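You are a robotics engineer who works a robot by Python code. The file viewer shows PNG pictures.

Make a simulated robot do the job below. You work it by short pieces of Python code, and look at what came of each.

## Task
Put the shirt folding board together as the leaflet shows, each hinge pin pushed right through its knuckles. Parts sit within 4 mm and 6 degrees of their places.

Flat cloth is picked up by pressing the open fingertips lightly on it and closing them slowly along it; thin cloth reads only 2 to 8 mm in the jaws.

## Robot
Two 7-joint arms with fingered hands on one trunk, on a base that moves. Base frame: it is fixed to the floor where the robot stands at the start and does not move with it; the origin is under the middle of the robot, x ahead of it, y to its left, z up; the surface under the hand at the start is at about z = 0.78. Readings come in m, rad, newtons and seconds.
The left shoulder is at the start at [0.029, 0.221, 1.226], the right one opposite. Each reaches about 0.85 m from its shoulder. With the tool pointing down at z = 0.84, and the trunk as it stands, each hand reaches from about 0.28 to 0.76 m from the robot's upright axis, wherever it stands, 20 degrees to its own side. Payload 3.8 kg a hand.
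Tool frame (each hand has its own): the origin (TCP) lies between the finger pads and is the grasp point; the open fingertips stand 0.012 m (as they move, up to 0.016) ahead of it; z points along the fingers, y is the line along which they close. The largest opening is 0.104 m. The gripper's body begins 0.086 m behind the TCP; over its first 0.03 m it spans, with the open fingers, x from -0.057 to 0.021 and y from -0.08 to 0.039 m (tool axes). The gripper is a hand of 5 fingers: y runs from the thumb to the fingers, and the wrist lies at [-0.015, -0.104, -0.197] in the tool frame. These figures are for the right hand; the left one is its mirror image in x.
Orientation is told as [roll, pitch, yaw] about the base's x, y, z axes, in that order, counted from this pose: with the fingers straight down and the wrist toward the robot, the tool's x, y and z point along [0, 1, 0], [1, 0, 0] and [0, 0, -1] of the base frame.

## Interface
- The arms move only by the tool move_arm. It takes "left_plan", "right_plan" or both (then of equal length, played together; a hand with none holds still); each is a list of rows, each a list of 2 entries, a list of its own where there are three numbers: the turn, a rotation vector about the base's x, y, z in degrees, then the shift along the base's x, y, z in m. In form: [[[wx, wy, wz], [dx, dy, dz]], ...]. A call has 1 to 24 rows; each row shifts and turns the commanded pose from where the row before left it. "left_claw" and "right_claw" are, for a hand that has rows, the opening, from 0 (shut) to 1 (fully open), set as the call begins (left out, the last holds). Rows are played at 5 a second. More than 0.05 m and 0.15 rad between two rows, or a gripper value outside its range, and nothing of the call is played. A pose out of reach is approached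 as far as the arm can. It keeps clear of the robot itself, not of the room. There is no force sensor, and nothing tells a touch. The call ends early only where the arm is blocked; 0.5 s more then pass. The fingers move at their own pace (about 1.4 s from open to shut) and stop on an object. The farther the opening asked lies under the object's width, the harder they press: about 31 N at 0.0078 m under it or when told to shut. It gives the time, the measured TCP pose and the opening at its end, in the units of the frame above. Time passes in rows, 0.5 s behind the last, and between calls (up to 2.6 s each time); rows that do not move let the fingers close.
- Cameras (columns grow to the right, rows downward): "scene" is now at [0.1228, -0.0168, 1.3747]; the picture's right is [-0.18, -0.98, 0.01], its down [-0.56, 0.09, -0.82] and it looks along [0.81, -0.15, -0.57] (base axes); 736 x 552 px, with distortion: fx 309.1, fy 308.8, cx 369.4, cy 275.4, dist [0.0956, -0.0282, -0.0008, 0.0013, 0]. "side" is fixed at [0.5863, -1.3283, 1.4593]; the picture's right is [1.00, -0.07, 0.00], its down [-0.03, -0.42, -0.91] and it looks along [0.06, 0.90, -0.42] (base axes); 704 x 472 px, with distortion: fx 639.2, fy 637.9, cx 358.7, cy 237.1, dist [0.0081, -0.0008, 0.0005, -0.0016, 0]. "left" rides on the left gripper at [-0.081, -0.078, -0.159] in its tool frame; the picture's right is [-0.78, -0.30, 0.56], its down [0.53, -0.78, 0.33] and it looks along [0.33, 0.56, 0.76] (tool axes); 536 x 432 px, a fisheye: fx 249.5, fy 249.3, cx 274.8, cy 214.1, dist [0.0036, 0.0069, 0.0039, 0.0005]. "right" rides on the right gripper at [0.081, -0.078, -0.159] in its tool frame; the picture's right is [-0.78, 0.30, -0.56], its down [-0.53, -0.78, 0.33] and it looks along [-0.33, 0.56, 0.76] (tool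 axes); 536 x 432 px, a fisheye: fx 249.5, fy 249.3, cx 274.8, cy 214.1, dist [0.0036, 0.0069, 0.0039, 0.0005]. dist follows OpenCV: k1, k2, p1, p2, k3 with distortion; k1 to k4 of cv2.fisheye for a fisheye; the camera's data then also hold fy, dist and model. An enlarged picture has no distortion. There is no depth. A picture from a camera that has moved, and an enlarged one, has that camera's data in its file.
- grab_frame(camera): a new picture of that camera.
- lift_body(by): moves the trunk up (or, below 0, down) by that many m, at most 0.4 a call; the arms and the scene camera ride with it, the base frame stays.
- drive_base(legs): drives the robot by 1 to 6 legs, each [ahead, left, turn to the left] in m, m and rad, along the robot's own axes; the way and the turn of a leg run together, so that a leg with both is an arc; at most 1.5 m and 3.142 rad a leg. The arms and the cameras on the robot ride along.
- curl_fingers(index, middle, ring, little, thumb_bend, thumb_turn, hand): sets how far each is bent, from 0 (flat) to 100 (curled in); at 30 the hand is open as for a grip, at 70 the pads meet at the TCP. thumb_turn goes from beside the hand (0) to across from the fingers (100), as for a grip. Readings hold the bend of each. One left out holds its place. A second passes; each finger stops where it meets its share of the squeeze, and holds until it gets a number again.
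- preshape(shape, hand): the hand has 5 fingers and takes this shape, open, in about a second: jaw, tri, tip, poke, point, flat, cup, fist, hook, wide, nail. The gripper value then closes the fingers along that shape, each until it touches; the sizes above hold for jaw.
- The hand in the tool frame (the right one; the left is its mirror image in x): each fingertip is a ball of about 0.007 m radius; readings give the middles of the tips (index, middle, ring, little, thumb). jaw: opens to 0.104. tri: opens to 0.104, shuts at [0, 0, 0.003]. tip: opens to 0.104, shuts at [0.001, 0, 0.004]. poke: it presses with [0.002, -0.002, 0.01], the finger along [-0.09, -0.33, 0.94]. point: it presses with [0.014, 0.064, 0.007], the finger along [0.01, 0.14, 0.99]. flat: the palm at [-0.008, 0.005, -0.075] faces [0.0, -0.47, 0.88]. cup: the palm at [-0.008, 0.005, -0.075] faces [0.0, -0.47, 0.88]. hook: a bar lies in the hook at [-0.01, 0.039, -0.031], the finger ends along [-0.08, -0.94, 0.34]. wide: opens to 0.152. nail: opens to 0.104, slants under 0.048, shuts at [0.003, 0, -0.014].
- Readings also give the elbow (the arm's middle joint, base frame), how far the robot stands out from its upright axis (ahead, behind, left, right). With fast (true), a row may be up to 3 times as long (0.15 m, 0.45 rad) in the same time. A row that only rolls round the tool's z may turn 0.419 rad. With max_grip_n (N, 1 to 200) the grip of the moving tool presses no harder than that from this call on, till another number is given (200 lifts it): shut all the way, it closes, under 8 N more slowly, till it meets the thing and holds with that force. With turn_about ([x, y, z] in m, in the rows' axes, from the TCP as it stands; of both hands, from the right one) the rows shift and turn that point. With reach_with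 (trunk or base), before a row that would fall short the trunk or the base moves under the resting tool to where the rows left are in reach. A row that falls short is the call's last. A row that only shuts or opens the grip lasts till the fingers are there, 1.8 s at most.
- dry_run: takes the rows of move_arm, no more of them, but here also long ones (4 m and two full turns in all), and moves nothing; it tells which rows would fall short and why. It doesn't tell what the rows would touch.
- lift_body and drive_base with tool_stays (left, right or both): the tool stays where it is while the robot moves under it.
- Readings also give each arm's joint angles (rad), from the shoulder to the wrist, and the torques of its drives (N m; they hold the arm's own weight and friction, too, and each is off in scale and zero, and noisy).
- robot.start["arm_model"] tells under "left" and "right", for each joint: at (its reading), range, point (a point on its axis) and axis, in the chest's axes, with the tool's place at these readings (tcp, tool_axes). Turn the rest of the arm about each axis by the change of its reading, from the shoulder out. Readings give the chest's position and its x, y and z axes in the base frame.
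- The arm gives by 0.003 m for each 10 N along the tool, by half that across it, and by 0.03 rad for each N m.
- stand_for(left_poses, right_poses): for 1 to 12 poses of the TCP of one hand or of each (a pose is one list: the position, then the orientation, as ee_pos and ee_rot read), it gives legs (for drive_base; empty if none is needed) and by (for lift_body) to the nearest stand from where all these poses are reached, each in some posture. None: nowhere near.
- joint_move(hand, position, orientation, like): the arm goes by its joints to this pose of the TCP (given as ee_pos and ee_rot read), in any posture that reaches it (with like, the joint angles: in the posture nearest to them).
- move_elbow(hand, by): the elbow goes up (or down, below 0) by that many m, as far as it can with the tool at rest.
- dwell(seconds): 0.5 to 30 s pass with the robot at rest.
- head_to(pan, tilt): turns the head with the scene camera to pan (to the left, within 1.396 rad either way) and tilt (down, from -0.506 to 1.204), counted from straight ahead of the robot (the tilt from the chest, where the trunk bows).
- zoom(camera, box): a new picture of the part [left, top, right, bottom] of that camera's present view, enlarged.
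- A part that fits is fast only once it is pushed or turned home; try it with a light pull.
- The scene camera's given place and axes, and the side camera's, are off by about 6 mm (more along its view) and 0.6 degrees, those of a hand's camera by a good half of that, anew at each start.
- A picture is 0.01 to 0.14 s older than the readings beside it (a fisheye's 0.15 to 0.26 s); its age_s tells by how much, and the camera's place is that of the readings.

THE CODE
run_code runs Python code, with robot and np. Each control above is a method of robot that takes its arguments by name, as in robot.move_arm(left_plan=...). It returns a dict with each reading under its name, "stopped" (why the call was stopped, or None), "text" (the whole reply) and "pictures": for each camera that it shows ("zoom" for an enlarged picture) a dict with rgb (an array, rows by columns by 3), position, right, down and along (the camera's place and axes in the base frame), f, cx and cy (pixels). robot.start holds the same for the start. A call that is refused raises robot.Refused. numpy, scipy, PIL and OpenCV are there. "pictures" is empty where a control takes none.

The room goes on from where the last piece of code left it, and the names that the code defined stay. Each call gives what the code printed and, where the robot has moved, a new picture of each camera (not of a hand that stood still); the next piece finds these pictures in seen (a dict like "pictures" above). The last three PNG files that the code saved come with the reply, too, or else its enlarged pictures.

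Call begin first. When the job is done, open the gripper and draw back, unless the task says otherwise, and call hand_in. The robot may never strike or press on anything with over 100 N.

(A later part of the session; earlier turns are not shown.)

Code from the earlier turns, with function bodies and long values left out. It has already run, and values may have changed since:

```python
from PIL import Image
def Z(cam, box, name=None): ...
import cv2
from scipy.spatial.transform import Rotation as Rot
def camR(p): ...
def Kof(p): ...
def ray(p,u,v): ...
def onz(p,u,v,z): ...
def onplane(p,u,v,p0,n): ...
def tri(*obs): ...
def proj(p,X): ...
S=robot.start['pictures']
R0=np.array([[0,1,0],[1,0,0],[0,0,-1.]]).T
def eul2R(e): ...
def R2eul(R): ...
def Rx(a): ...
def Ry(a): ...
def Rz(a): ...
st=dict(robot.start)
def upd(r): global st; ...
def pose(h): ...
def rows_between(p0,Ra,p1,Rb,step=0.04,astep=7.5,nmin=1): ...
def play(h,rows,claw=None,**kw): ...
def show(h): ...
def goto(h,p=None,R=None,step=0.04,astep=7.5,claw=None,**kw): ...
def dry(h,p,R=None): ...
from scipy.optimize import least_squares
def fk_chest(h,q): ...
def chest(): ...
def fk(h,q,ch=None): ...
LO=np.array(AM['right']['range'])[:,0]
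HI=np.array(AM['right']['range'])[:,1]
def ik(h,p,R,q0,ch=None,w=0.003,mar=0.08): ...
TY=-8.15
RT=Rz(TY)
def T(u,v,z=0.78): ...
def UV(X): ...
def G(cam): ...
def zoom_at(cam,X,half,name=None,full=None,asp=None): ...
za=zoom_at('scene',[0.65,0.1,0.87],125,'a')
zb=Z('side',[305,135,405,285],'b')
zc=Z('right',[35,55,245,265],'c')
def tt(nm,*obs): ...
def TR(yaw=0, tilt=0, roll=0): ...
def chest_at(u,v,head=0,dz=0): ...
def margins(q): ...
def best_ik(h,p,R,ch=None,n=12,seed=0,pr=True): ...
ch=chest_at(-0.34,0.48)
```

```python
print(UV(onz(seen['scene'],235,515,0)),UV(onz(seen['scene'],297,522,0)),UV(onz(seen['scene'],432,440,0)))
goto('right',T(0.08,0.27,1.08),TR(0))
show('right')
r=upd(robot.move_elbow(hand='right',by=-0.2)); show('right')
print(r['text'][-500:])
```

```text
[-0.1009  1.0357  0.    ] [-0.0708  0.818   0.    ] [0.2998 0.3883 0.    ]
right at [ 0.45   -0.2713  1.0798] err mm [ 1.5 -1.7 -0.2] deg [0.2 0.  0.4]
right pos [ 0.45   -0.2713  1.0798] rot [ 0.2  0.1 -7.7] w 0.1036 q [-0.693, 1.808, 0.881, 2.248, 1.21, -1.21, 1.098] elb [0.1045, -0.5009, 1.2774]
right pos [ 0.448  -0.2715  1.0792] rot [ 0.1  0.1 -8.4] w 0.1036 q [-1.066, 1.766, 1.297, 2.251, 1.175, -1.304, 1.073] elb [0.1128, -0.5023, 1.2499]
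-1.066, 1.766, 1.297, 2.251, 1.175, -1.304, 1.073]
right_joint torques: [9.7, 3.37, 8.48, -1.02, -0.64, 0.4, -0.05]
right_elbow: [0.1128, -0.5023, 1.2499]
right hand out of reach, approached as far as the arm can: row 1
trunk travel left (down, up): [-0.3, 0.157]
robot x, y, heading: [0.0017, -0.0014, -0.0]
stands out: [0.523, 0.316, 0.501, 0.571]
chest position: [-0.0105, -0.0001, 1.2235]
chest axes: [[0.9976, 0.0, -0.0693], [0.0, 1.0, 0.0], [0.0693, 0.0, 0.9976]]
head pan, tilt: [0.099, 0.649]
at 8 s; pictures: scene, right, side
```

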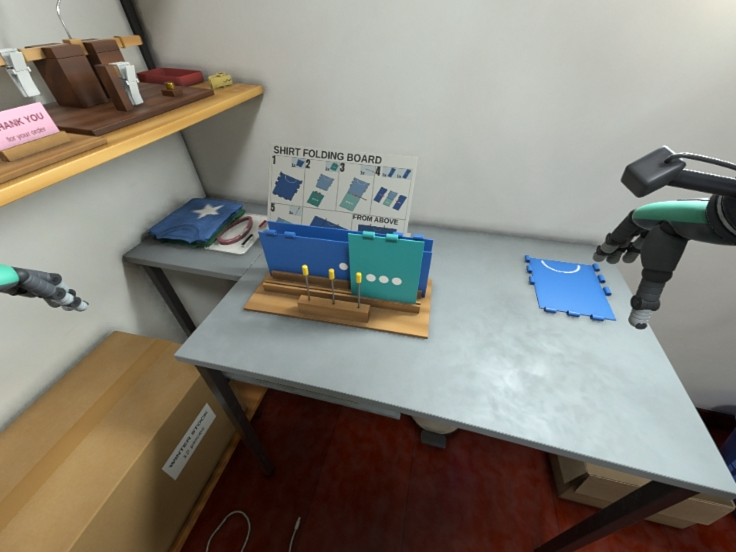

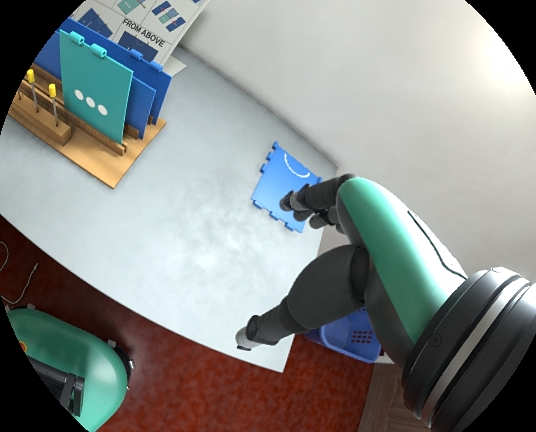

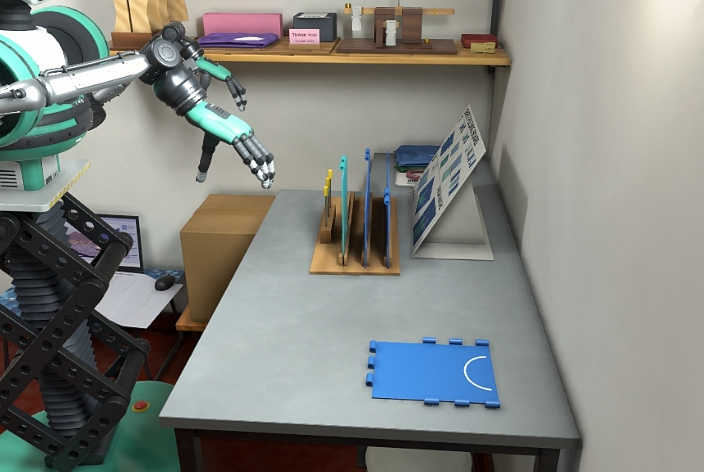

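```python
def jmove(h,p,R,like=None):
    a=dict(hand=h,position=list(map(float,p)),orientation=list(map(float,R2eul(R))))
    if like is not None: a['like']=list(map(float,like))
    r=upd(robot.joint_move(**a)); show(h); return r
p=T(0.03,0.22,1.02)
sol=best_ik('right',p,TR(0),n=16)
q,e,a=ik('right',p,TR(0),np.array([0.6,1.0,-0.8,2.0,1.0,-1.5,1.0]));print(q,e,a,UV(fk('right',q)[2][3]))
r=jmove('right',p,TR(0),q)
```

```text
[-0.3   1.29  0.43  2.43 -2.2   1.38 -2.27] m 0.08 elb [-0.3  -0.02  1.15]
   [ 0.05  2.39 -0.25  2.43  1.09 -0.51  1.49] m 0.08 elb [-0.28  0.06  1.43]
   [ 0.61  1.77 -0.61  2.43  1.07 -1.04  1.09] m 0.08 elb [-0.3  -0.03  1.27]
   [ 0.83  1.72 -0.81  2.43 -2.09  1.09 -2.08] m 0.08 elb [-0.3  -0.03  1.25]
[ 0.8076  1.7263 -0.7856  2.4327  1.0562 -1.0875  1.0654] 6.651923640744092e-05 0.00042833474694977324 [-0.3015 -0.0306  1.2532]
right pos [ 0.3923 -0.3136  1.0203] rot [-0.1  0.1 -8.3] w 0.1036 q [0.733, 1.738, -0.724, 2.429, 1.054, -1.07, 1.075] elb [0.0283, -0.5137, 1.2599]
at 12 s; pictures: scene, right, side
```

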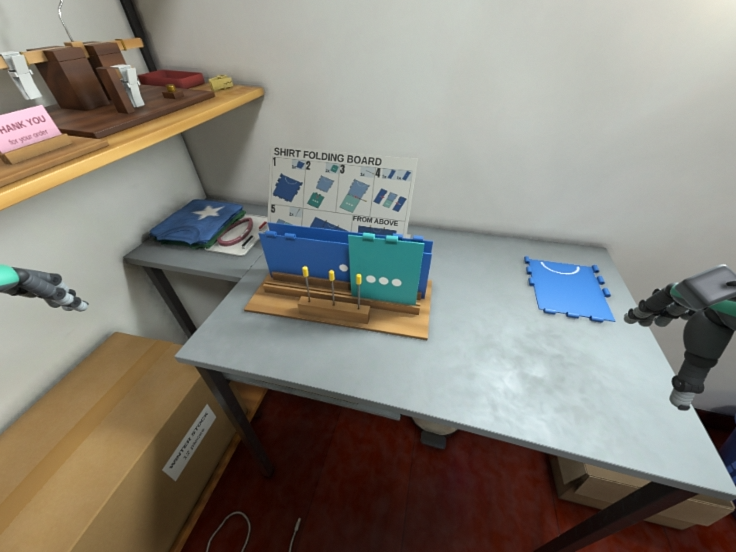

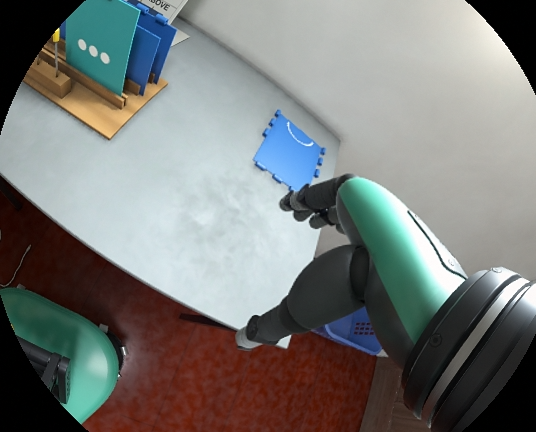

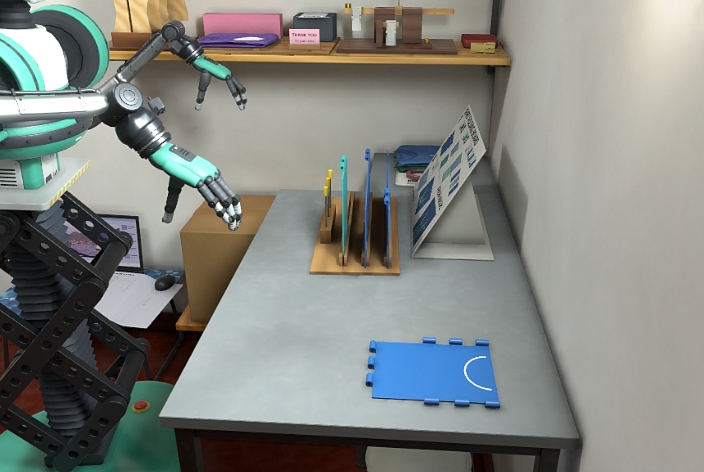

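```python
def drive_to(u,v,head=0,**kw):
    x,y,th=st['robot x, y, heading']; X=T(u,v); d=X[:2]-np.array([x,y]); dth=np.radians(TY+head)-th
    c,s=np.cos(th),np.sin(th); leg=[float(c*d[0]+s*d[1]),float(-s*d[0]+c*d[1]),0.0]
    legs=[]
    if abs(dth)>0.01:
        legs.append([0,0,float(dth)]); th+=dth; c,s=np.cos(th),np.sin(th); leg=[float(c*d[0]+s*d[1]),float(-s*d[0]+c*d[1]),0.0]
    legs.append(leg)
    r=upd(robot.drive_base(legs=legs,**kw)); x,y,th=st['robot x, y, heading']
    print('base at',UV([x,y,0])[:2],'head',np.degrees(th)-TY); return r
drive_to(-0.32,0.46)
upd(robot.head_to(pan=-0.15,tilt=0.75))
goto('right',T(0.15,0.25,0.93),TR(0),claw=0.03)
upd(robot.dwell(seconds=1))
print(st['right_fingertips'],st['right_bend'],st['right_gripper_width'])
pp,RR=pose('right')
za=zoom_at('side',pp+RR@np.array([0,-0.02,-0.08]),95,'a',asp=0.9)
im=za['rgb'].copy()
for y in np.arange(-0.08,0.061,0.02):
    for z in np.arange(-0.16,0.021,0.02):
        u,v=proj(za,pp+RR@np.array([-0.02,y,z]))[0]; cv2.circle(im,(int(u),int(v)),2,(255,0,0) if abs(y)>1e-6 and abs(z)>1e-6 else (0,0,255),-1)
Image.fromarray(im).save('a.png')
```

```text
base at [-0.3222  0.4605] head -0.043296470370771445
right at [ 0.5155 -0.2996  0.9317] err mm [ 0.6 -0.3  1.7] deg [-0.1 -0.  -0.2]
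[[0.0064, 0.0241, 0.0041], [-0.0117, 0.0264, 0.0042], [-0.0278, 0.0262, 0.0005], [-0.0418, 0.0303, -0.0122], [0.0001, -0.0292, 0.0028]] [56.0, 55.0, 56.0, 54.0, 53.0, 100.0] 0.0403
at 19 s; pictures: scene, right, left, side, a.png
```

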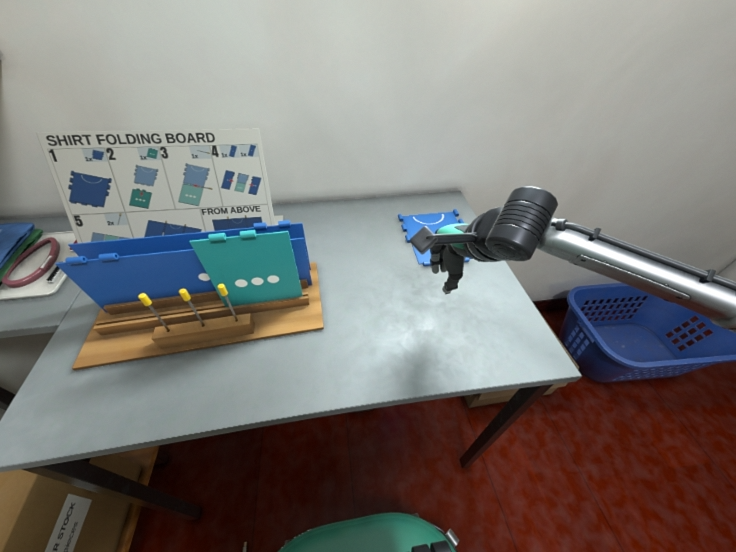

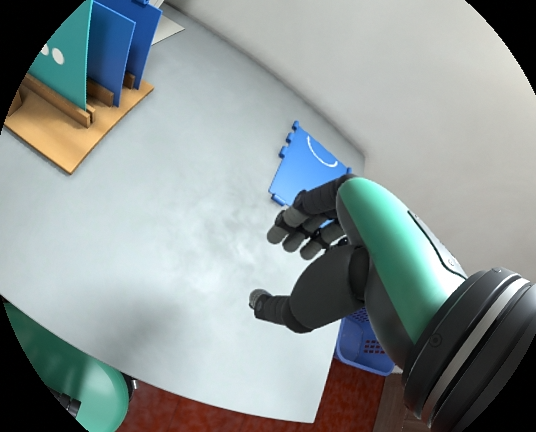

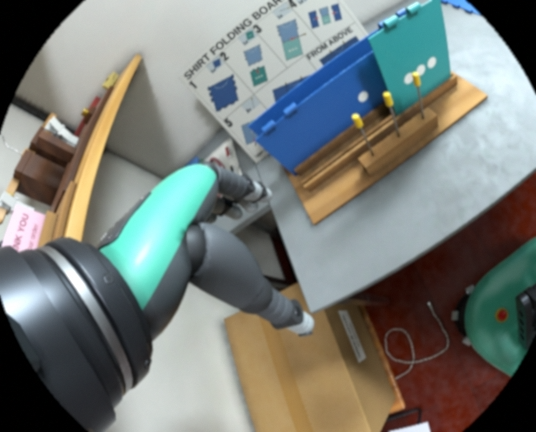

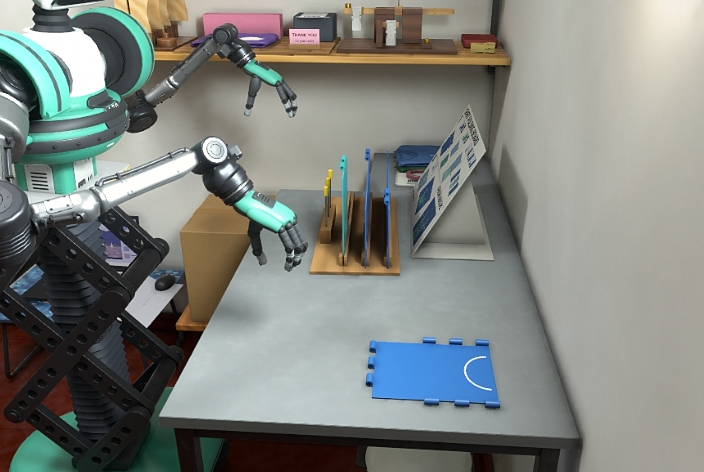

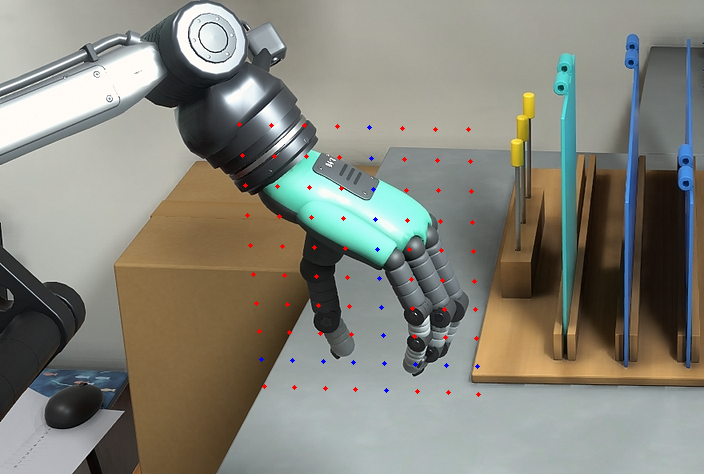

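```python
ZR=[[0,0,0],[0,0,0]]
def claw(h,c,n=1,**kw):
    r=upd(robot.move_arm(**{h+'_plan':[ZR]*n,h+'_claw':c},**kw)); print(h,'width',st[h+'_gripper_width'],'bend',st[h+'_bend'],'t',st['t']); return r
r=upd(robot.dwell(seconds=0.5)); print(st['right_gripper_width'],st['t'])
r=claw('right',0.03)
print(st['right_fingertips']); show('right')
goto('right',T(0.15,0.25,0.86),TR(0,0,0))
pp,RR=pose('right')
za=zoom_at('side',pp+RR@np.array([0,-0.01,-0.05]),58,'a',asp=0.9)
im=za['rgb'].copy()
for y in np.arange(-0.06,0.061,0.02):
    for z in np.arange(-0.12,0.021,0.02):
        u,v=proj(za,pp+RR@np.array([-0.0,y,z]))[0]; cv2.circle(im,(int(u),int(v)),2,(255,0,0) if abs(y)>1e-6 and abs(z)>1e-6 else (0,0,255),-1)
Image.fromarray(im).save('a.png')
zb=zoom_at('right',pp,60,'b')
```

```text
0.0044 19.9
right width 0.0038 bend [69.0, 69.0, 69.0, 69.0, 69.0, 100.0] t 20.3
[[0.0052, 0.0084, 0.0036], [-0.0115, 0.0092, 0.0042], [-0.0265, 0.0093, -0.0002], [-0.0433, 0.0115, -0.012], [0.0003, -0.0107, 0.0037]]
right pos [ 0.5149 -0.3006  0.9327] rot [ 0.  -0.2 -8.3] w 0.0038 q [0.717, 1.054, -0.845, 2.143, 0.644, -1.286, 0.949] elb [0.1543, -0.5052, 1.1025]
right at [ 0.5153 -0.2991  0.858 ] err mm [ 0.4  0.2 -2. ] deg [0.  0.2 0.2]
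at 22 s; pictures: scene, right, side, a.png, b.png
```

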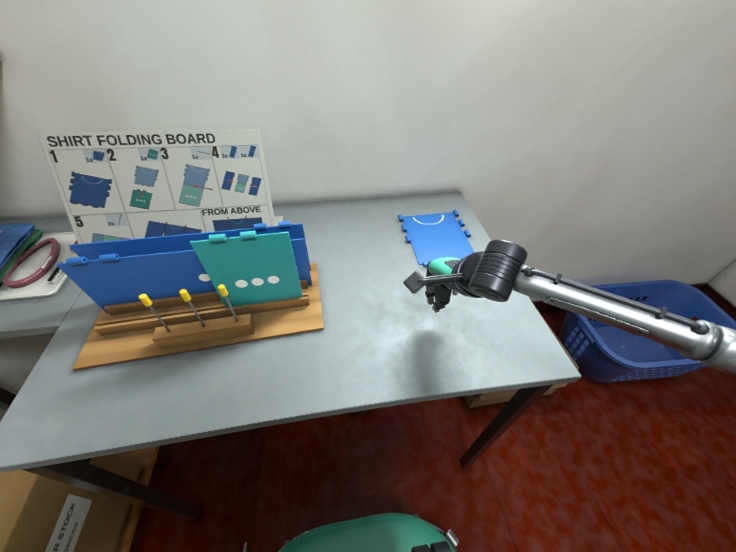

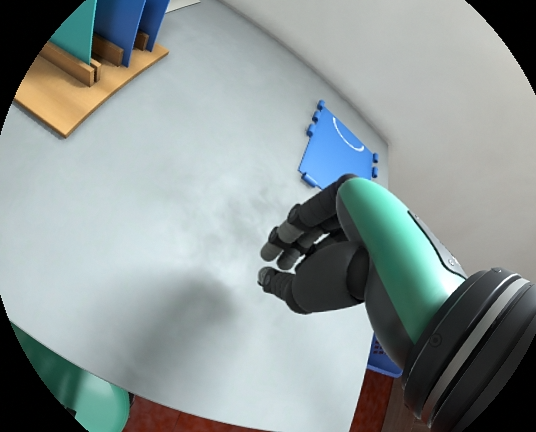

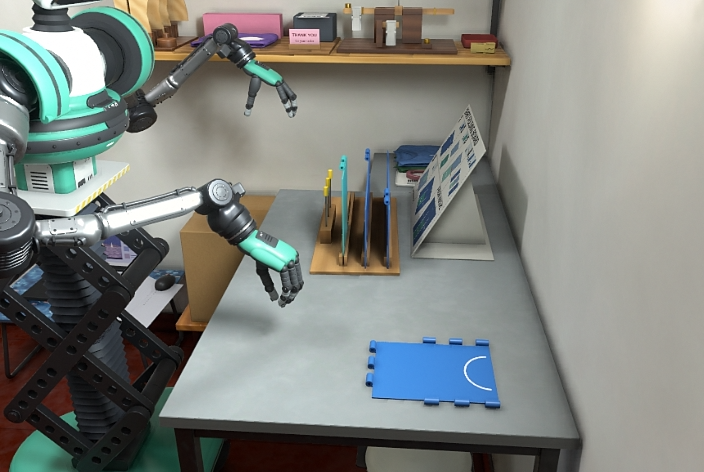

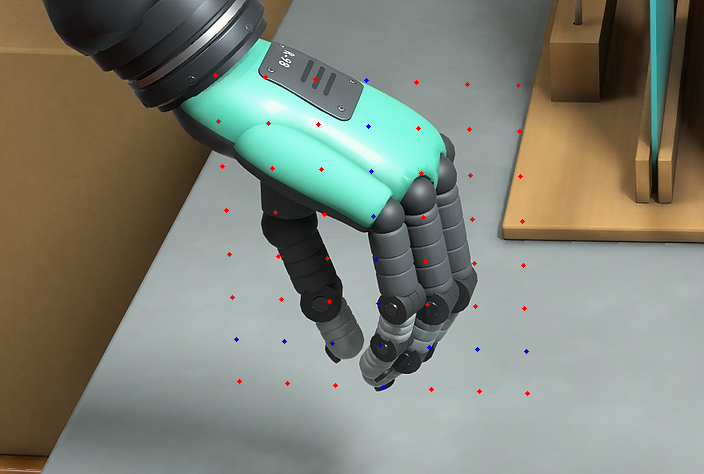

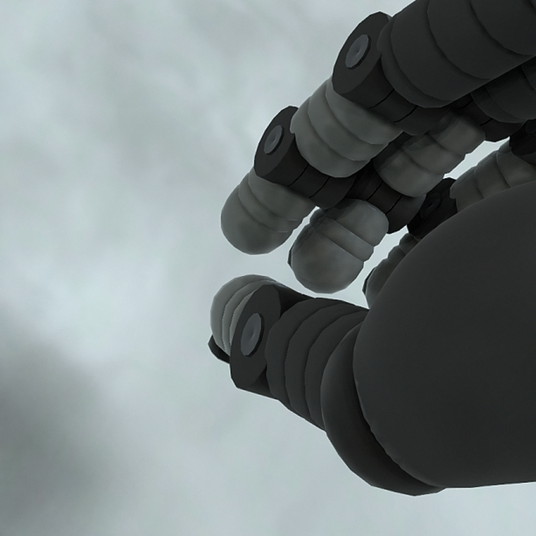

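```python
from scipy import ndimage as ndi
CAL={c:np.zeros(6) for c in ['left','right','scene','side']}
def corr(p,c=None):
    c=CAL[p['cam']] if c is None else c
    Rm=p['Rm']; D=Rm@Rot.from_rotvec(c[:3]).as_matrix()@Rm.T
    q=dict(p); raw=p['raw']
    q['position']=raw['position']+Rm@c[3:]
    for k in ['right','down','along']: q[k]=D@raw[k]
    return q
def ortho(R): return Rot.from_matrix(R).as_matrix()
def tag(p,cam,Rm):
    p=dict(p); p['cam']=cam; p['Rm']=Rm; Rr=ortho(camR(p))
    p['raw']={'position':np.array(p['position'],float),'right':Rr[:,0],'down':Rr[:,1],'along':Rr[:,2]}
    return corr(p)
def G(cam):
    p=robot.grab_frame(camera=cam)['pictures'][cam]; return tag(p,cam,ortho(camR(p)))
def zoom_at(cam,X,half,name=None,full=None,asp=None):
    f=full or G(cam); u,v=proj(f,X)[0]; H,W=f['rgb'].shape[:2]
    hh=half*(asp or (1 if cam in('left','right') else H/W))
    box=[int(round(max(0,u-half))),int(round(max(0,v-hh))),int(round(min(W,u+half))),int(round(min(H,v+hh)))]
    return tag(Z(cam,box,name),cam,f['Rm'])
def blobs(mask,amin=30):
    lab,n=ndi.label(mask); out=[]
    for i,s in enumerate(ndi.find_objects(lab)):
        m=lab[s]==i+1
        if m.sum()<amin: continue
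        if s[0].start==0 or s[1].start==0 or s[0].stop==mask.shape[0] or s[1].stop==mask.shape[1]: continue
        yy,xx=np.nonzero(ndi.binary_fill_holes(m)); out.append((xx.mean()+s[1].start,yy.mean()+s[0].start,len(xx)))
    return out
def yellow(rgb):
    h=cv2.cvtColor(cv2.GaussianBlur(rgb,(3,3),0),cv2.COLOR_RGB2HSV); return (h[...,0]>=21)&(h[...,0]<=38)&(h[...,1]>110)&(h[...,2]>70)
def whitish(rgb):
    h=cv2.cvtColor(cv2.GaussianBlur(rgb,(3,3),0),cv2.COLOR_RGB2HSV); return (h[...,1]<85)&(h[...,2]>90)
ztmp=zoom_at('scene',T(0.21,0.65,0.9),70,'a')
print([np.round(b,1) for b in blobs(yellow(ztmp['rgb']))]); print([np.round(b,1) for b in blobs(whitish(ztmp['rgb']),100)])
for b in blobs(whitish(ztmp['rgb']),100): print(UV(onplane(ztmp,b[0],b[1],T(0.243,0.6,0.9),Rz(TY+2.9)[:,0])))
```

```text
[array([ 349. ,  268.1, 2079. ]), array([ 162.2,  293.3, 2313. ])]
[array([ 256.6,  201.8, 1685. ]), array([ 605.8,  212.7, 1915. ]), array([ 524.7,  223.3, 1946. ]), array([ 442.8,  233.8, 1982. ]), array([ 386.5,  349.7, 1385. ]), array([ 206.4,  368.7, 1209. ])]
[0.2386 0.6871 0.9132]
[0.2445 0.5697 0.8821]
[0.243  0.6001 0.8826]
[0.2415 0.6303 0.8831]
[0.2395 0.6696 0.8207]
[0.2361 0.7368 0.8255]
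at 22 s; pictures: a.png
```

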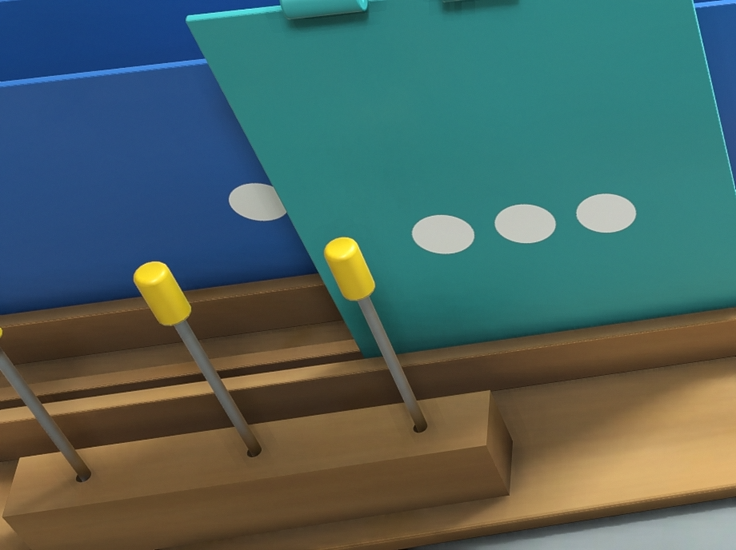

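```python
FE=np.array([T(0.187,0.640,0.922),T(0.185,0.700,0.922),T(0.183,0.760,0.922),T(0.2415,0.568,0.885),T(0.240,0.598,0.885),T(0.2385,0.628,0.885)])
OBS=[]
def collect(cam,name=None,feats=range(6)):
    f=G(cam); uv=proj(f,FE[list(feats)]); H,W=f['rgb'].shape[:2]
    lo=uv.min(0)-18; hi=uv.max(0)+18
    box=[int(max(0,lo[0])),int(max(0,lo[1])),int(min(W,hi[0])),int(min(H,hi[1]))]
    if box[2]-box[0]<10 or box[3]-box[1]<10: print('out of view'); return
    z=tag(Z(cam,box),cam,f['Rm']); by=blobs(yellow(z['rgb']),60); bw=blobs(whitish(z['rgb']),60); im=z['rgb'].copy(); got=[]
    for i in feats:
        e=proj(z,FE[i])[0]; d=np.linalg.norm(FE[i]-z['position']); bl=by if i<3 else bw
        if not bl: continue
        b=min(bl,key=lambda b:np.hypot(b[0]-e[0],b[1]-e[1]))
        if np.hypot(b[0]-e[0],b[1]-e[1])/z['f']*d<(0.02 if i<3 else 0.011):
            OBS.append((z,i,b[0],b[1],b[2]/z['f']**2*d*d*1e6)); got.append((i,round(OBS[-1][4]))); cv2.circle(im,(int(b[0]),int(b[1])),3,(255,0,0),-1)
    print(cam,got); z['im']=im; return z
def sheet(ims,name,w=360):
    ims=[cv2.resize(i,(w,int(i.shape[0]*w/i.shape[1])),interpolation=cv2.INTER_AREA) for i in ims]; h=max(i.shape[0] for i in ims)
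    ims=[np.pad(i,((0,h-i.shape[0]),(0,0),(0,0))) for i in ims]
    while len(ims)%3: ims.append(np.zeros_like(ims[0]))
    Image.fromarray(np.vstack([np.hstack(ims[i:i+3]) for i in range(0,len(ims),3)])).save(name+'.png')
ims=[]
for (u,v,z,yaw,tilt,roll) in [(0.12,0.38,0.90,30,0,0),(0.09,0.50,0.90,20,-20,0),(0.08,0.58,0.93,0,-25,0),(0.08,0.55,1.0,35,-10,0),(0.10,0.45,0.95,60,-20,0),(0.08,0.52,0.92,25,-45,25),(0.10,0.42,0.92,45,-45,45)]:
    goto('right',T(u,v,z),TR(yaw,tilt,roll)); upd(robot.dwell(seconds=0.5))
    zz=collect('right')
    if zz: ims.append(zz['im'])
sheet(ims,'a'); show('right')
```

```text
right at [ 0.5054 -0.1641  0.9006] err mm [1.7 2.2 0.6] deg [-0.1 -0.1  0.2]
right [(0, 708), (3, 437), (4, 480)]
right at [ 0.4897 -0.0434  0.8974] err mm [-1.3 -0.1 -2.6] deg [ 0.1 -0.3  0.1]
right [(0, 322), (1, 427), (2, 620), (3, 377), (4, 393), (5, 414)]
right at [0.4911 0.0383 0.9302] err mm [-1.3  1.   0.2] deg [ 0.3  0.1 -0.3]
right [(0, 248), (1, 319), (2, 484), (3, 325), (4, 341)]
right at [0.49   0.0062 0.9996] err mm [ 1.8 -1.4 -0.4] deg [-0.2 -0.3  0.3]
right [(0, 221), (1, 250), (2, 303), (3, 668), (5, 287)]
right at [ 0.4935 -0.098   0.9504] err mm [-0.3 -3.8  0.4] deg [ 0.   0.1 -0.1]
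right [(0, 251), (1, 275), (2, 312)]
right at [ 0.4826 -0.0186  0.9229] err mm [-1.3  3.5  2.9] deg [ 0.2 -0.2 -0.2]
right [(0, 238), (1, 252), (2, 282)]
right at [ 0.4876 -0.1232  0.9185] err mm [-1.9  0.7 -1.5] deg [-0.2 -0.3 -0.3]
right [(0, 230), (1, 233), (2, 245)]
right pos [ 0.4878 -0.1232  0.9186] rot [ 44.5 -45.1  37. ] w 0.0038 q [1.192, 0.918, -1.827, 1.592, 0.394, 0.817, 1.183] elb [0.2192, -0.4857, 1.1291]
at 35 s; pictures: scene, right, side, a.png
```

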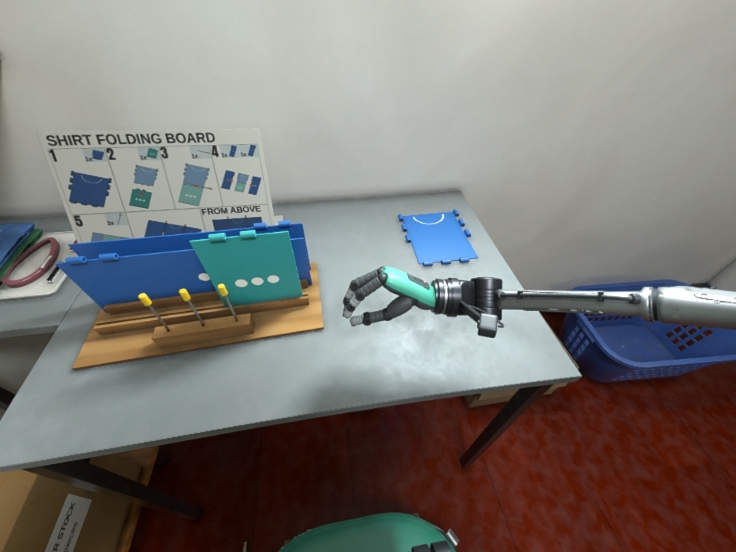

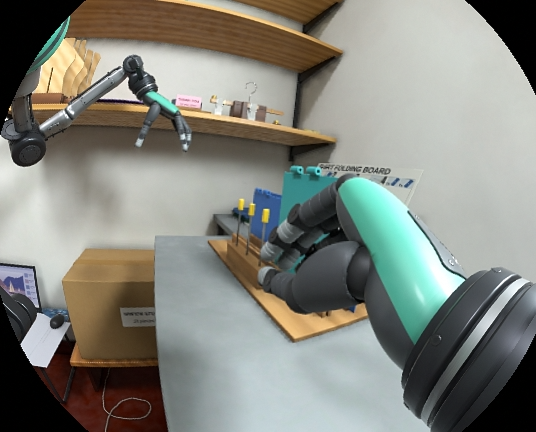

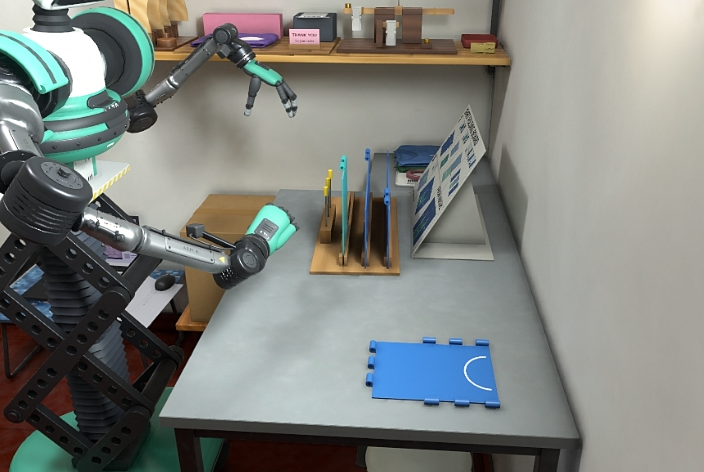

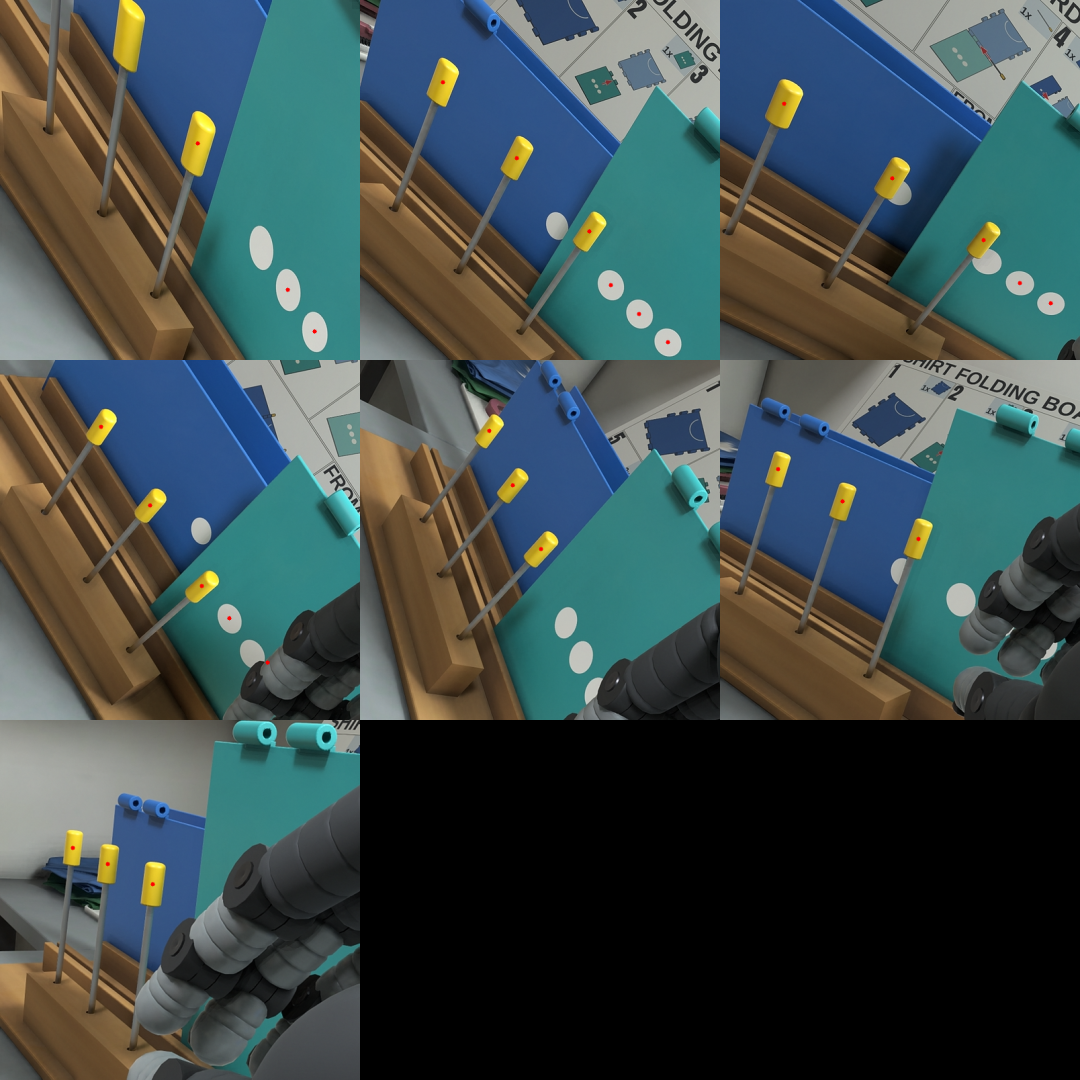

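```python
OBS=[o for o in OBS if not (o[1]==3 and o[4]>600)]
goto('right',T(0.08,0.40,0.98),TR(0)); upd(robot.dwell(seconds=0.5)); ims=[]
zz=collect('right'); ims.append(zz['im'])
goto('right',T(0.12,0.28,0.95),TR(0))
zz=collect('side',feats=[0,1,2]); ims.append(zz['im'])
for pan,tilt in [(0.3,0.7),(-0.3,0.9),(0.7,0.4),(-0.15,0.75)]:
    upd(robot.head_to(pan=pan,tilt=tilt)); upd(robot.dwell(seconds=0.5)); zz=collect('scene'); ims.append(zz['im'])
sheet(ims,'a')
p=T(0.05,0.80,1.0)
q,e,a=ik('left',p,TR(0),np.array([0.6,1.0,-0.8,2.0,1.0,-1.5,1.0]));print(q,e,a,UV(fk('left',q)[2][3])); show('left')
best_ik('left',p,TR(0))
```

```text
right at [ 0.4693 -0.1403  0.9799] err mm [ 2.4  0.6 -0.1] deg [ 0.3 -0.  -0.4]
right [(0, 757), (1, 1419), (3, 469), (4, 538)]
right at [ 0.4897 -0.2675  0.9498] err mm [ 0.2 -2.2 -0.2] deg [ 0.  -0.1  0.1]
side [(0, 660), (1, 710)]
scene [(0, 217), (1, 233), (2, 247), (3, 278), (4, 273), (5, 268)]
scene [(0, 364), (1, 443), (2, 544), (3, 380), (4, 398), (5, 417)]
scene [(0, 319), (1, 300), (2, 279), (3, 491), (4, 451), (5, 416)]
scene [(0, 294), (1, 352), (2, 419), (3, 314), (4, 323), (5, 336)]
[ 0.8694  1.9215 -0.9795  2.4333  1.1375 -0.7939  0.8396] 0.0005814161316778521 0.002810403972474409 [-0.3328  0.9655  1.2862]
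left pos [0.472  0.36   1.0355] rot [ 0.   0.  -8.4] w 0.1039 q [-0.351, 0.75, 0.915, 2.316, 1.108, -1.611, 0.037] elb [0.1106, 0.4132, 1.0335]
   [ 0.08  2.49 -0.48  2.43  0.81 -0.23  1.58] m 0.08 elb [-0.26  0.87  1.44]
   [-0.23  0.79  0.5   2.43  0.86 -1.55  0.33] m 0.08 elb [-0.32  0.9   1.03]
   [ 0.51  2.06 -0.69  2.43  1.14 -0.63  0.95] m 0.08 elb [-0.32  0.95  1.34]
   [-0.48  1.03  0.64  2.43 -2.17  1.35 -2.65] m 0.08 elb [-0.34  0.94  1.09]
at 48 s; pictures: scene, right, side, a.png
```

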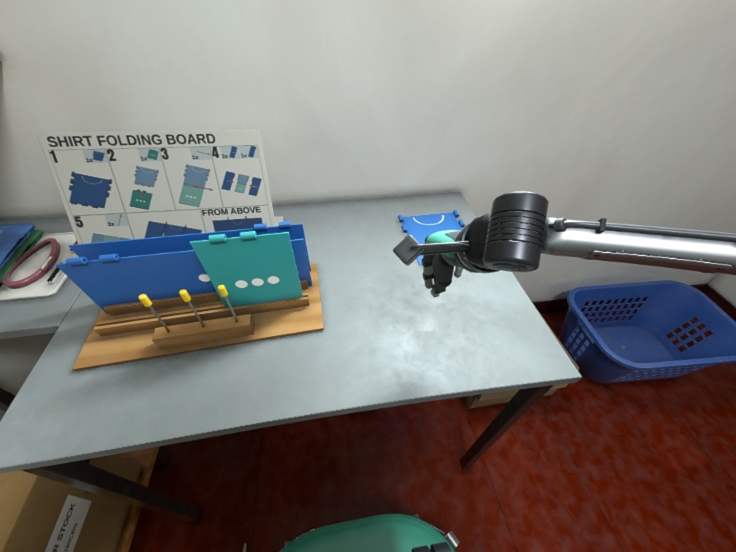

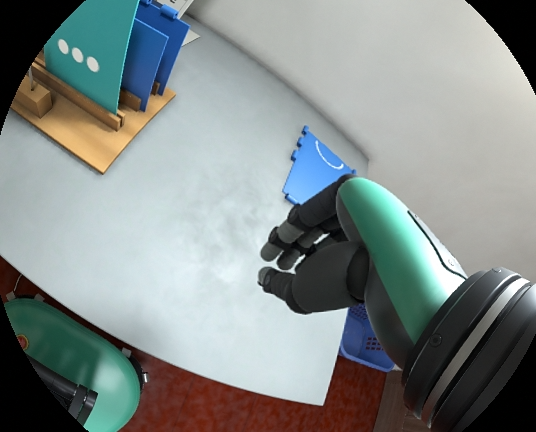

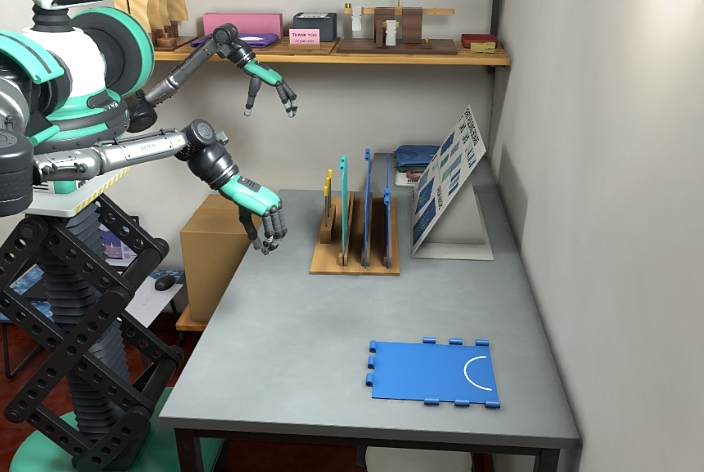

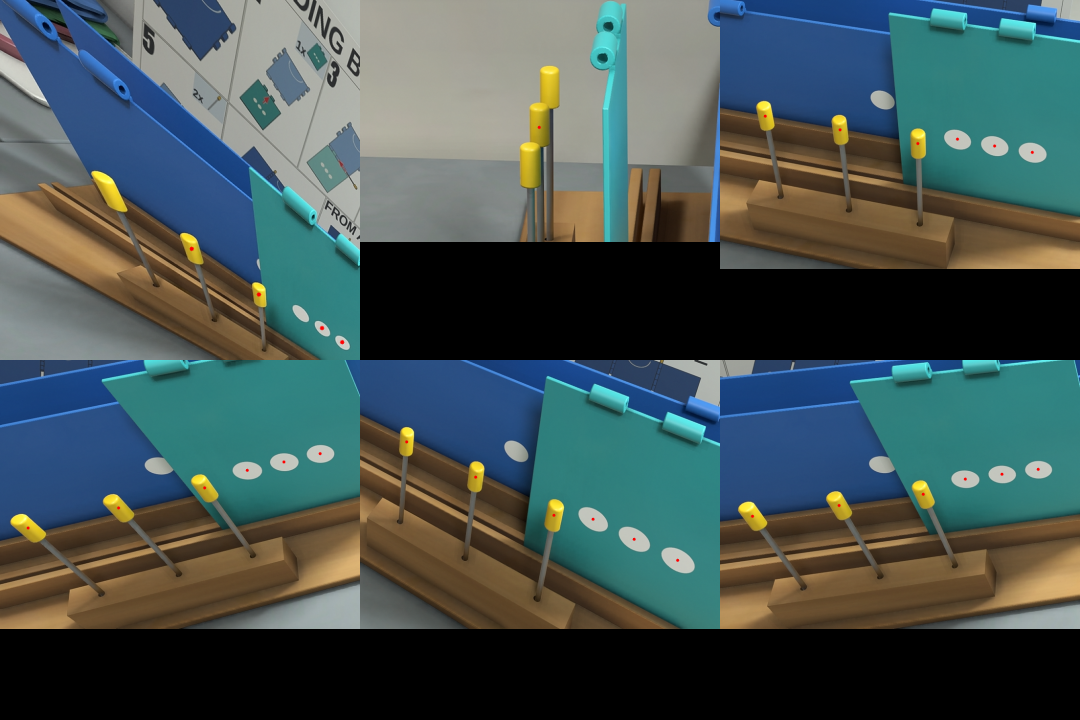

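```python
zs=[o[0] for o in OBS if o[0]['cam']=='side'][0]
OBS=[o for o in OBS if o[0]['cam']!='side']
bl=sorted(blobs(yellow(zs['rgb']),60),key=lambda b:-b[1]); print(bl)
for i,b in enumerate(bl[:3]): OBS.append((zs,i,b[0],b[1],0))
ims=[]
zz=collect('left'); ims.append(zz['im'])
for (u,v,z,yaw,tilt,roll) in [(0.10,0.86,0.92,-25,-10,0),(0.08,0.76,0.93,0,-20,0),(0.09,0.82,1.0,-35,-10,0),(0.09,0.80,0.97,-20,-30,-25),(0.07,0.82,1.0,0,0,0)]:
    goto('left',T(u,v,z),TR(yaw,tilt,roll)); upd(robot.dwell(seconds=0.5))
    zz=collect('left')
    if zz: ims.append(zz['im'])
sheet(ims,'a'); show('left')
cams=['right','left','scene','side']
def solve_cal(extra=None):
    def unpack(x): return {c:x[6*i:6*i+6] for i,c in enumerate(cams)}, x[24:].reshape(-1,3)
    def res(x,full=False):
        cal,F=unpack(x); r=[]
        for z,i,u,v,_ in OBS:
            q=corr(z,cal[z['cam']]); e=(proj(q,F[i])[0]-[u,v])/q['f']; d=np.linalg.norm(F[i]-q['position']); r+=list(e*d/0.0005)
        if full: return np.array(r).reshape(-1,2)*0.5
        for c in cams:
            s=0.55 if c in('left','right') else 1
            r+=list(cal[c][:3]/(np.radians(0.5)*s))+list(cal[c][3:]/(0.005*s))
        return np.array(r)
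    s=least_squares(res,np.r_[np.zeros(24),FE.ravel()],loss='soft_l1'); cal,F=unpack(s.x); e=res(s.x,True)
    for c in cams:
        m=np.array([o[0]['cam']==c for o in OBS]); print(c,'deg',np.degrees(cal[c][:3]).round(2),'mm',(cal[c][3:]*1000).round(1),'rms mm',np.sqrt((e[m]**2).mean()).round(2),'max',abs(e[m]).max().round(2))
    print(UV(F)); return cal,F,e
cal,F,e=solve_cal()
for o,ee in zip(OBS,e): print(o[0]['cam'][0],o[1],ee.round(1),end='; ')
```

```text
[(np.float64(350.4310381355932), np.float64(249.3248940677966), 9440)]
left [(0, 523), (1, 416), (2, 302), (3, 878), (5, 631)]
left at [0.5511 0.3104 0.9196] err mm [-0.8 -1.2 -0.4] deg [ 0.1 -0.1 -0.1]
left [(0, 396), (1, 305), (2, 232), (3, 550), (4, 24), (5, 458)]
left at [0.5174 0.218  0.9293] err mm [-0.5  2.5 -0.7] deg [-0.3  0.1 -0. ]
left [(0, 301), (1, 238), (2, 210), (3, 653), (4, 563)]
left at [0.536  0.2714 1.0005] err mm [-0.3 -2.1  0.5] deg [-0.1 -0.1  0.3]
left [(0, 238), (1, 226), (2, 204), (3, 329), (5, 317)]
left at [0.5357 0.253  0.9699] err mm [ 2.2 -0.7 -0.1] deg [ 0.4 -0.1 -0.1]
left [(0, 229), (1, 221), (2, 209), (3, 300), (4, 132), (5, 292)]
left at [0.5177 0.2762 0.9991] err mm [ 1.2 -0.1 -0.9] deg [-0.2  0.   0.2]
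left [(0, 363), (1, 310), (2, 232), (3, 655), (4, 563)]
left pos [0.5179 0.2767 0.9989] rot [-0.2 -0.1 -7.9] w 0.1039 q [-0.215, 0.86, 0.497, 2.335, 0.899, -1.489, 0.314] elb [0.1504, 0.4196, 1.0401]
right deg [ 0.15  0.12 -0.11] mm [-3.6 -3.1  3.9] rms mm 0.5 max 1.45
left deg [ 0.39 -0.21 -0.32] mm [ 2.2  6.1 -0.8] rms mm 1.84 max 11.65
scene deg [-0.02  0.22 -0.16] mm [0.  3.9 8. ] rms mm 0.18 max 0.46
side deg [-0.83  0.07 -0.01] mm [0.3 1.7 0.1] rms mm 0.01 max 0.02
[[0.1918 0.641  0.9158]
 [0.1895 0.7006 0.9159]
 [0.1876 0.7603 0.9161]
 [0.24   0.5653 0.8796]
 [0.2396 0.5955 0.8792]
 [0.2377 0.6252 0.8795]]
r 0 [-0.1  0.3]; r 3 [ 0.1 -0.4]; r 4 [ 0.3 -0.1]; r 0 [0.1 0.1]; r 1 [0.6 0.5]; r 2 [0.7 0.6]; r 3 [ 0.2 -0.2]; r 4 [ 0.1 -0.1]; r 5 [0.1 0.1]; r 0 [-0.7  0.3]; r 1 [-0.7  0.2]; r 2 [-1.1 -0.1]; r 3 [-0.5  0.5]; r 4 [-0.9  0.3]; r 0 [-0.3 -0.5]; r 1 [-0.2 -0.6]; r 2 [-0.5 -0.6]; r 5 [-0.4 -0.4]; r 0 [ 0.  -1.5]; r 1 [-0.1 -1.1]; r 2 [-0.5 -0.9]; r 0 [ 0.5 -0.1]; r 1 [0.8 0. ]; r 2 [ 0.4 -0.2]; r 0 [0.6 0.4]; r 1 [0.4 0.9]; r 2 [-0.3  0.9]; r 0 [ 0.2 -0. ]; r 1 [-0.3  0. ]; r 3 [0.3 0.2]; r 4 [ 0.4 -0.1]; s 0 [0. 0.]; s 1 [ 0.3 -0.1]; s 2 [ 0.5 -0. ]; s 3 [0.1 0. ]; s 4 [ 0.1 -0.2]; s 5 [0.2 0.2]; s 0 [-0.2  0.3]; s 1 [ 0.1 -0.1]; s 2 [ 0.2 -0.1]; s 3 [-0.1  0.2]; s 4 [-0.2 -0.1]; s 5 [0.1 0.3]; s 0 [-0.2  0. ]; s 1 [ 0.1 -0.1]; s 2 [0.2 0.1]; s 3 [-0.1 -0. ]; s 4 [-0.1 -0.3]; s 5 [-0.   0.2]; s 0 [-0.3  0.1]; s 1 [-0.1 -0.3]; s 2 [ 0.  -0.2]; s 3 [-0.2  0.1]; s 4 [-0.2 -0.2]; s 5 [-0.1  0.2]; s 0 [0. 0.]; l 0 [-0.2 -0.2]; l 1 [0.1 0.5]; l 2 [-0.4  0.2]; l 3 [-0.4 -0.1]; l 5 [ 0.2 -0.6]; l 0 [-1.2 -0.2]; l 1 [-0.9 -0.1]; l 2 [-0.9 -0.2]; l 3 [-1.4  0.3]; l 4 [11.6 -5.6]; l 5 [-1.2  0.4]; l 0 [0.3 0.1]; l 1 [0.1 0.1]; l 2 [-0.1  0.2]; l 3 [ 0.7 -0.4]; l 4 [0.1 0.1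]; l 0 [-0.6 -0.4]; l 1 [-0.3 -0.1]; l 2 [-0.7 -0.3]; l 3 [-0.4 -0. ]; l 5 [-0.8  0.2]; l 0 [ 0.4 -0.9]; l 1 [ 0.5 -0.8]; l 2 [ 0.4 -0.9]; l 3 [ 0.5 -0.7]; l 4 [-4.1  2.1]; l 5 [ 0.5 -0.6]; l 0 [1.3 1. ]; l 1 [1.2 1.5]; l 2 [0.8 1.5]; l 3 [1.6 0.9]; l 4 [0.5 1.3];
at 58 s; pictures: scene, left, side, a.png
```

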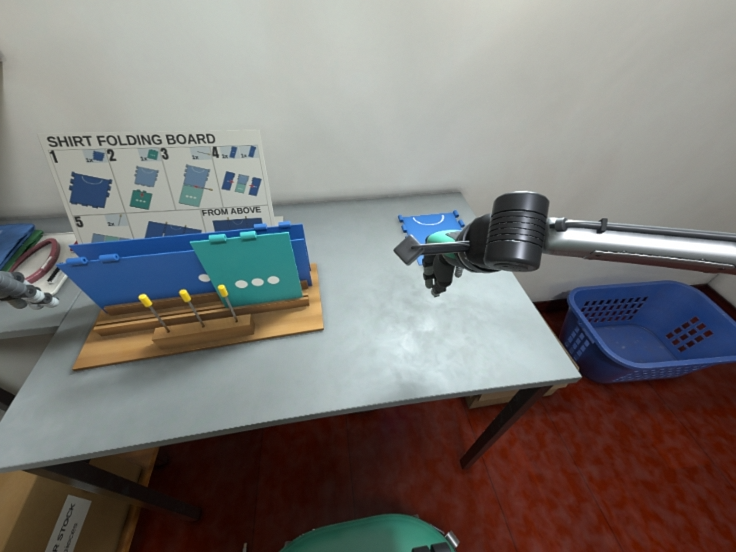

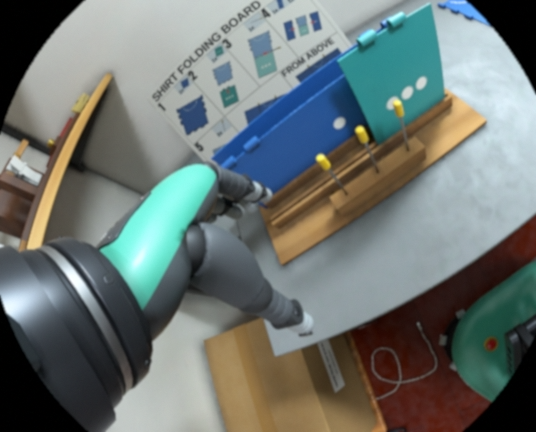

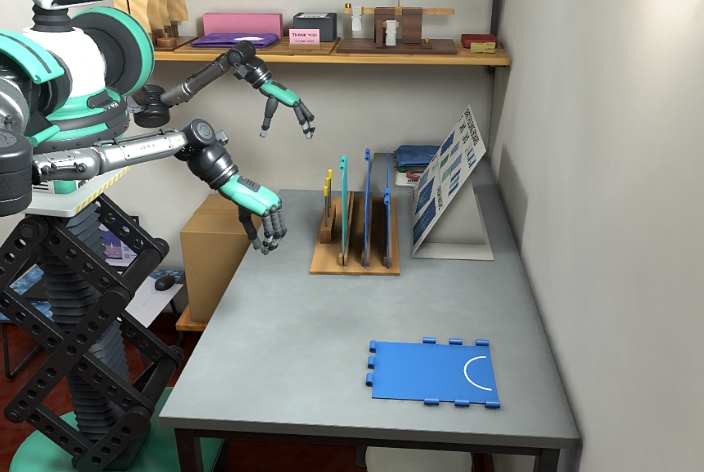

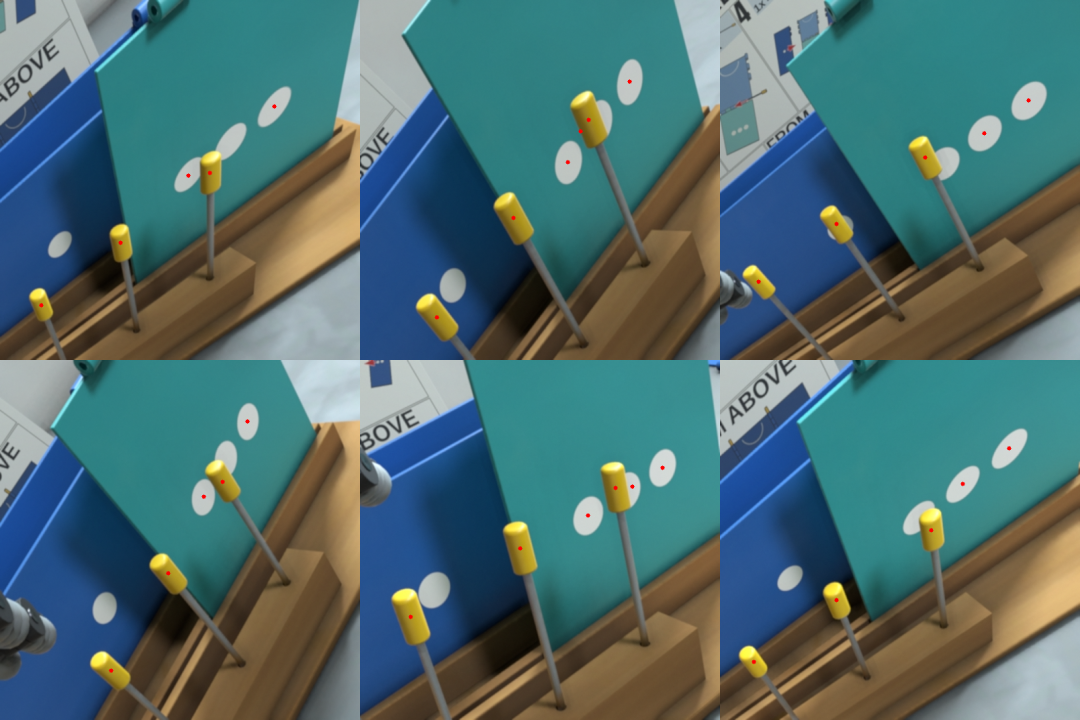

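```python
OBS=[o for o,ee in zip(OBS,e) if abs(ee).max()<3 and o[0]['cam']!='side']
for i,b in enumerate([(332,322),(351,245),(371,170)]): OBS.append((zs,i,b[0],b[1],0))
cal,F,e=solve_cal(); CAL.update(cal); FE=F
def mark(z,pts,name,col=(255,0,0),r=2,im=None):
    im=z['rgb'].copy() if im is None else im
    for u,v in proj(z,pts): cv2.circle(im,(int(round(u*16)),int(round(v*16))),int(r*16),col,1 if r>3 else -1,cv2.LINE_AA,4)
    if name: Image.fromarray(im).save(name+'.png')
    return im
def tips(h):
    p,R=pose(h); return np.array(st[h+'_fingertips'])@R.T+p
upd(robot.dwell(seconds=0.5))
z=zoom_at('right',pose('right')[0],45); tp=tips('right')
mark(z,tp,'a',r=0.007*z['f']/np.linalg.norm(tp[0]-z['position']))
z=zoom_at('side',pose('right')[0],58); mark(z,tp,'b',r=0.007*z['f']/np.linalg.norm(tp[0]-z['position']))
z=zoom_at('scene',pose('right')[0],60); mark(z,tp,'c',r=0.007*z['f']/np.linalg.norm(tp[0]-z['position']))
```

```text
right deg [ 0.13  0.14 -0.11] mm [-4.  -3.1  3.8] rms mm 0.52 max 1.59
left deg [ 0.36 -0.15 -0.34] mm [ 2.1  6.1 -0.4] rms mm 0.68 max 1.65
scene deg [-0.03  0.23 -0.16] mm [-0.2  4.1  8.2] rms mm 0.19 max 0.49
side deg [-0.12  0.16 -0.24] mm [3.  1.  0.2] rms mm 0.24 max 0.37
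[[0.1916 0.6411 0.9155]
 [0.1894 0.7007 0.9156]
 [0.1876 0.7604 0.9158]
 [0.24   0.5654 0.8793]
 [0.2393 0.5955 0.879 ]
 [0.2376 0.6253 0.8792]]
at 59 s; pictures: scene, side, a.png, b.png, c.png
```

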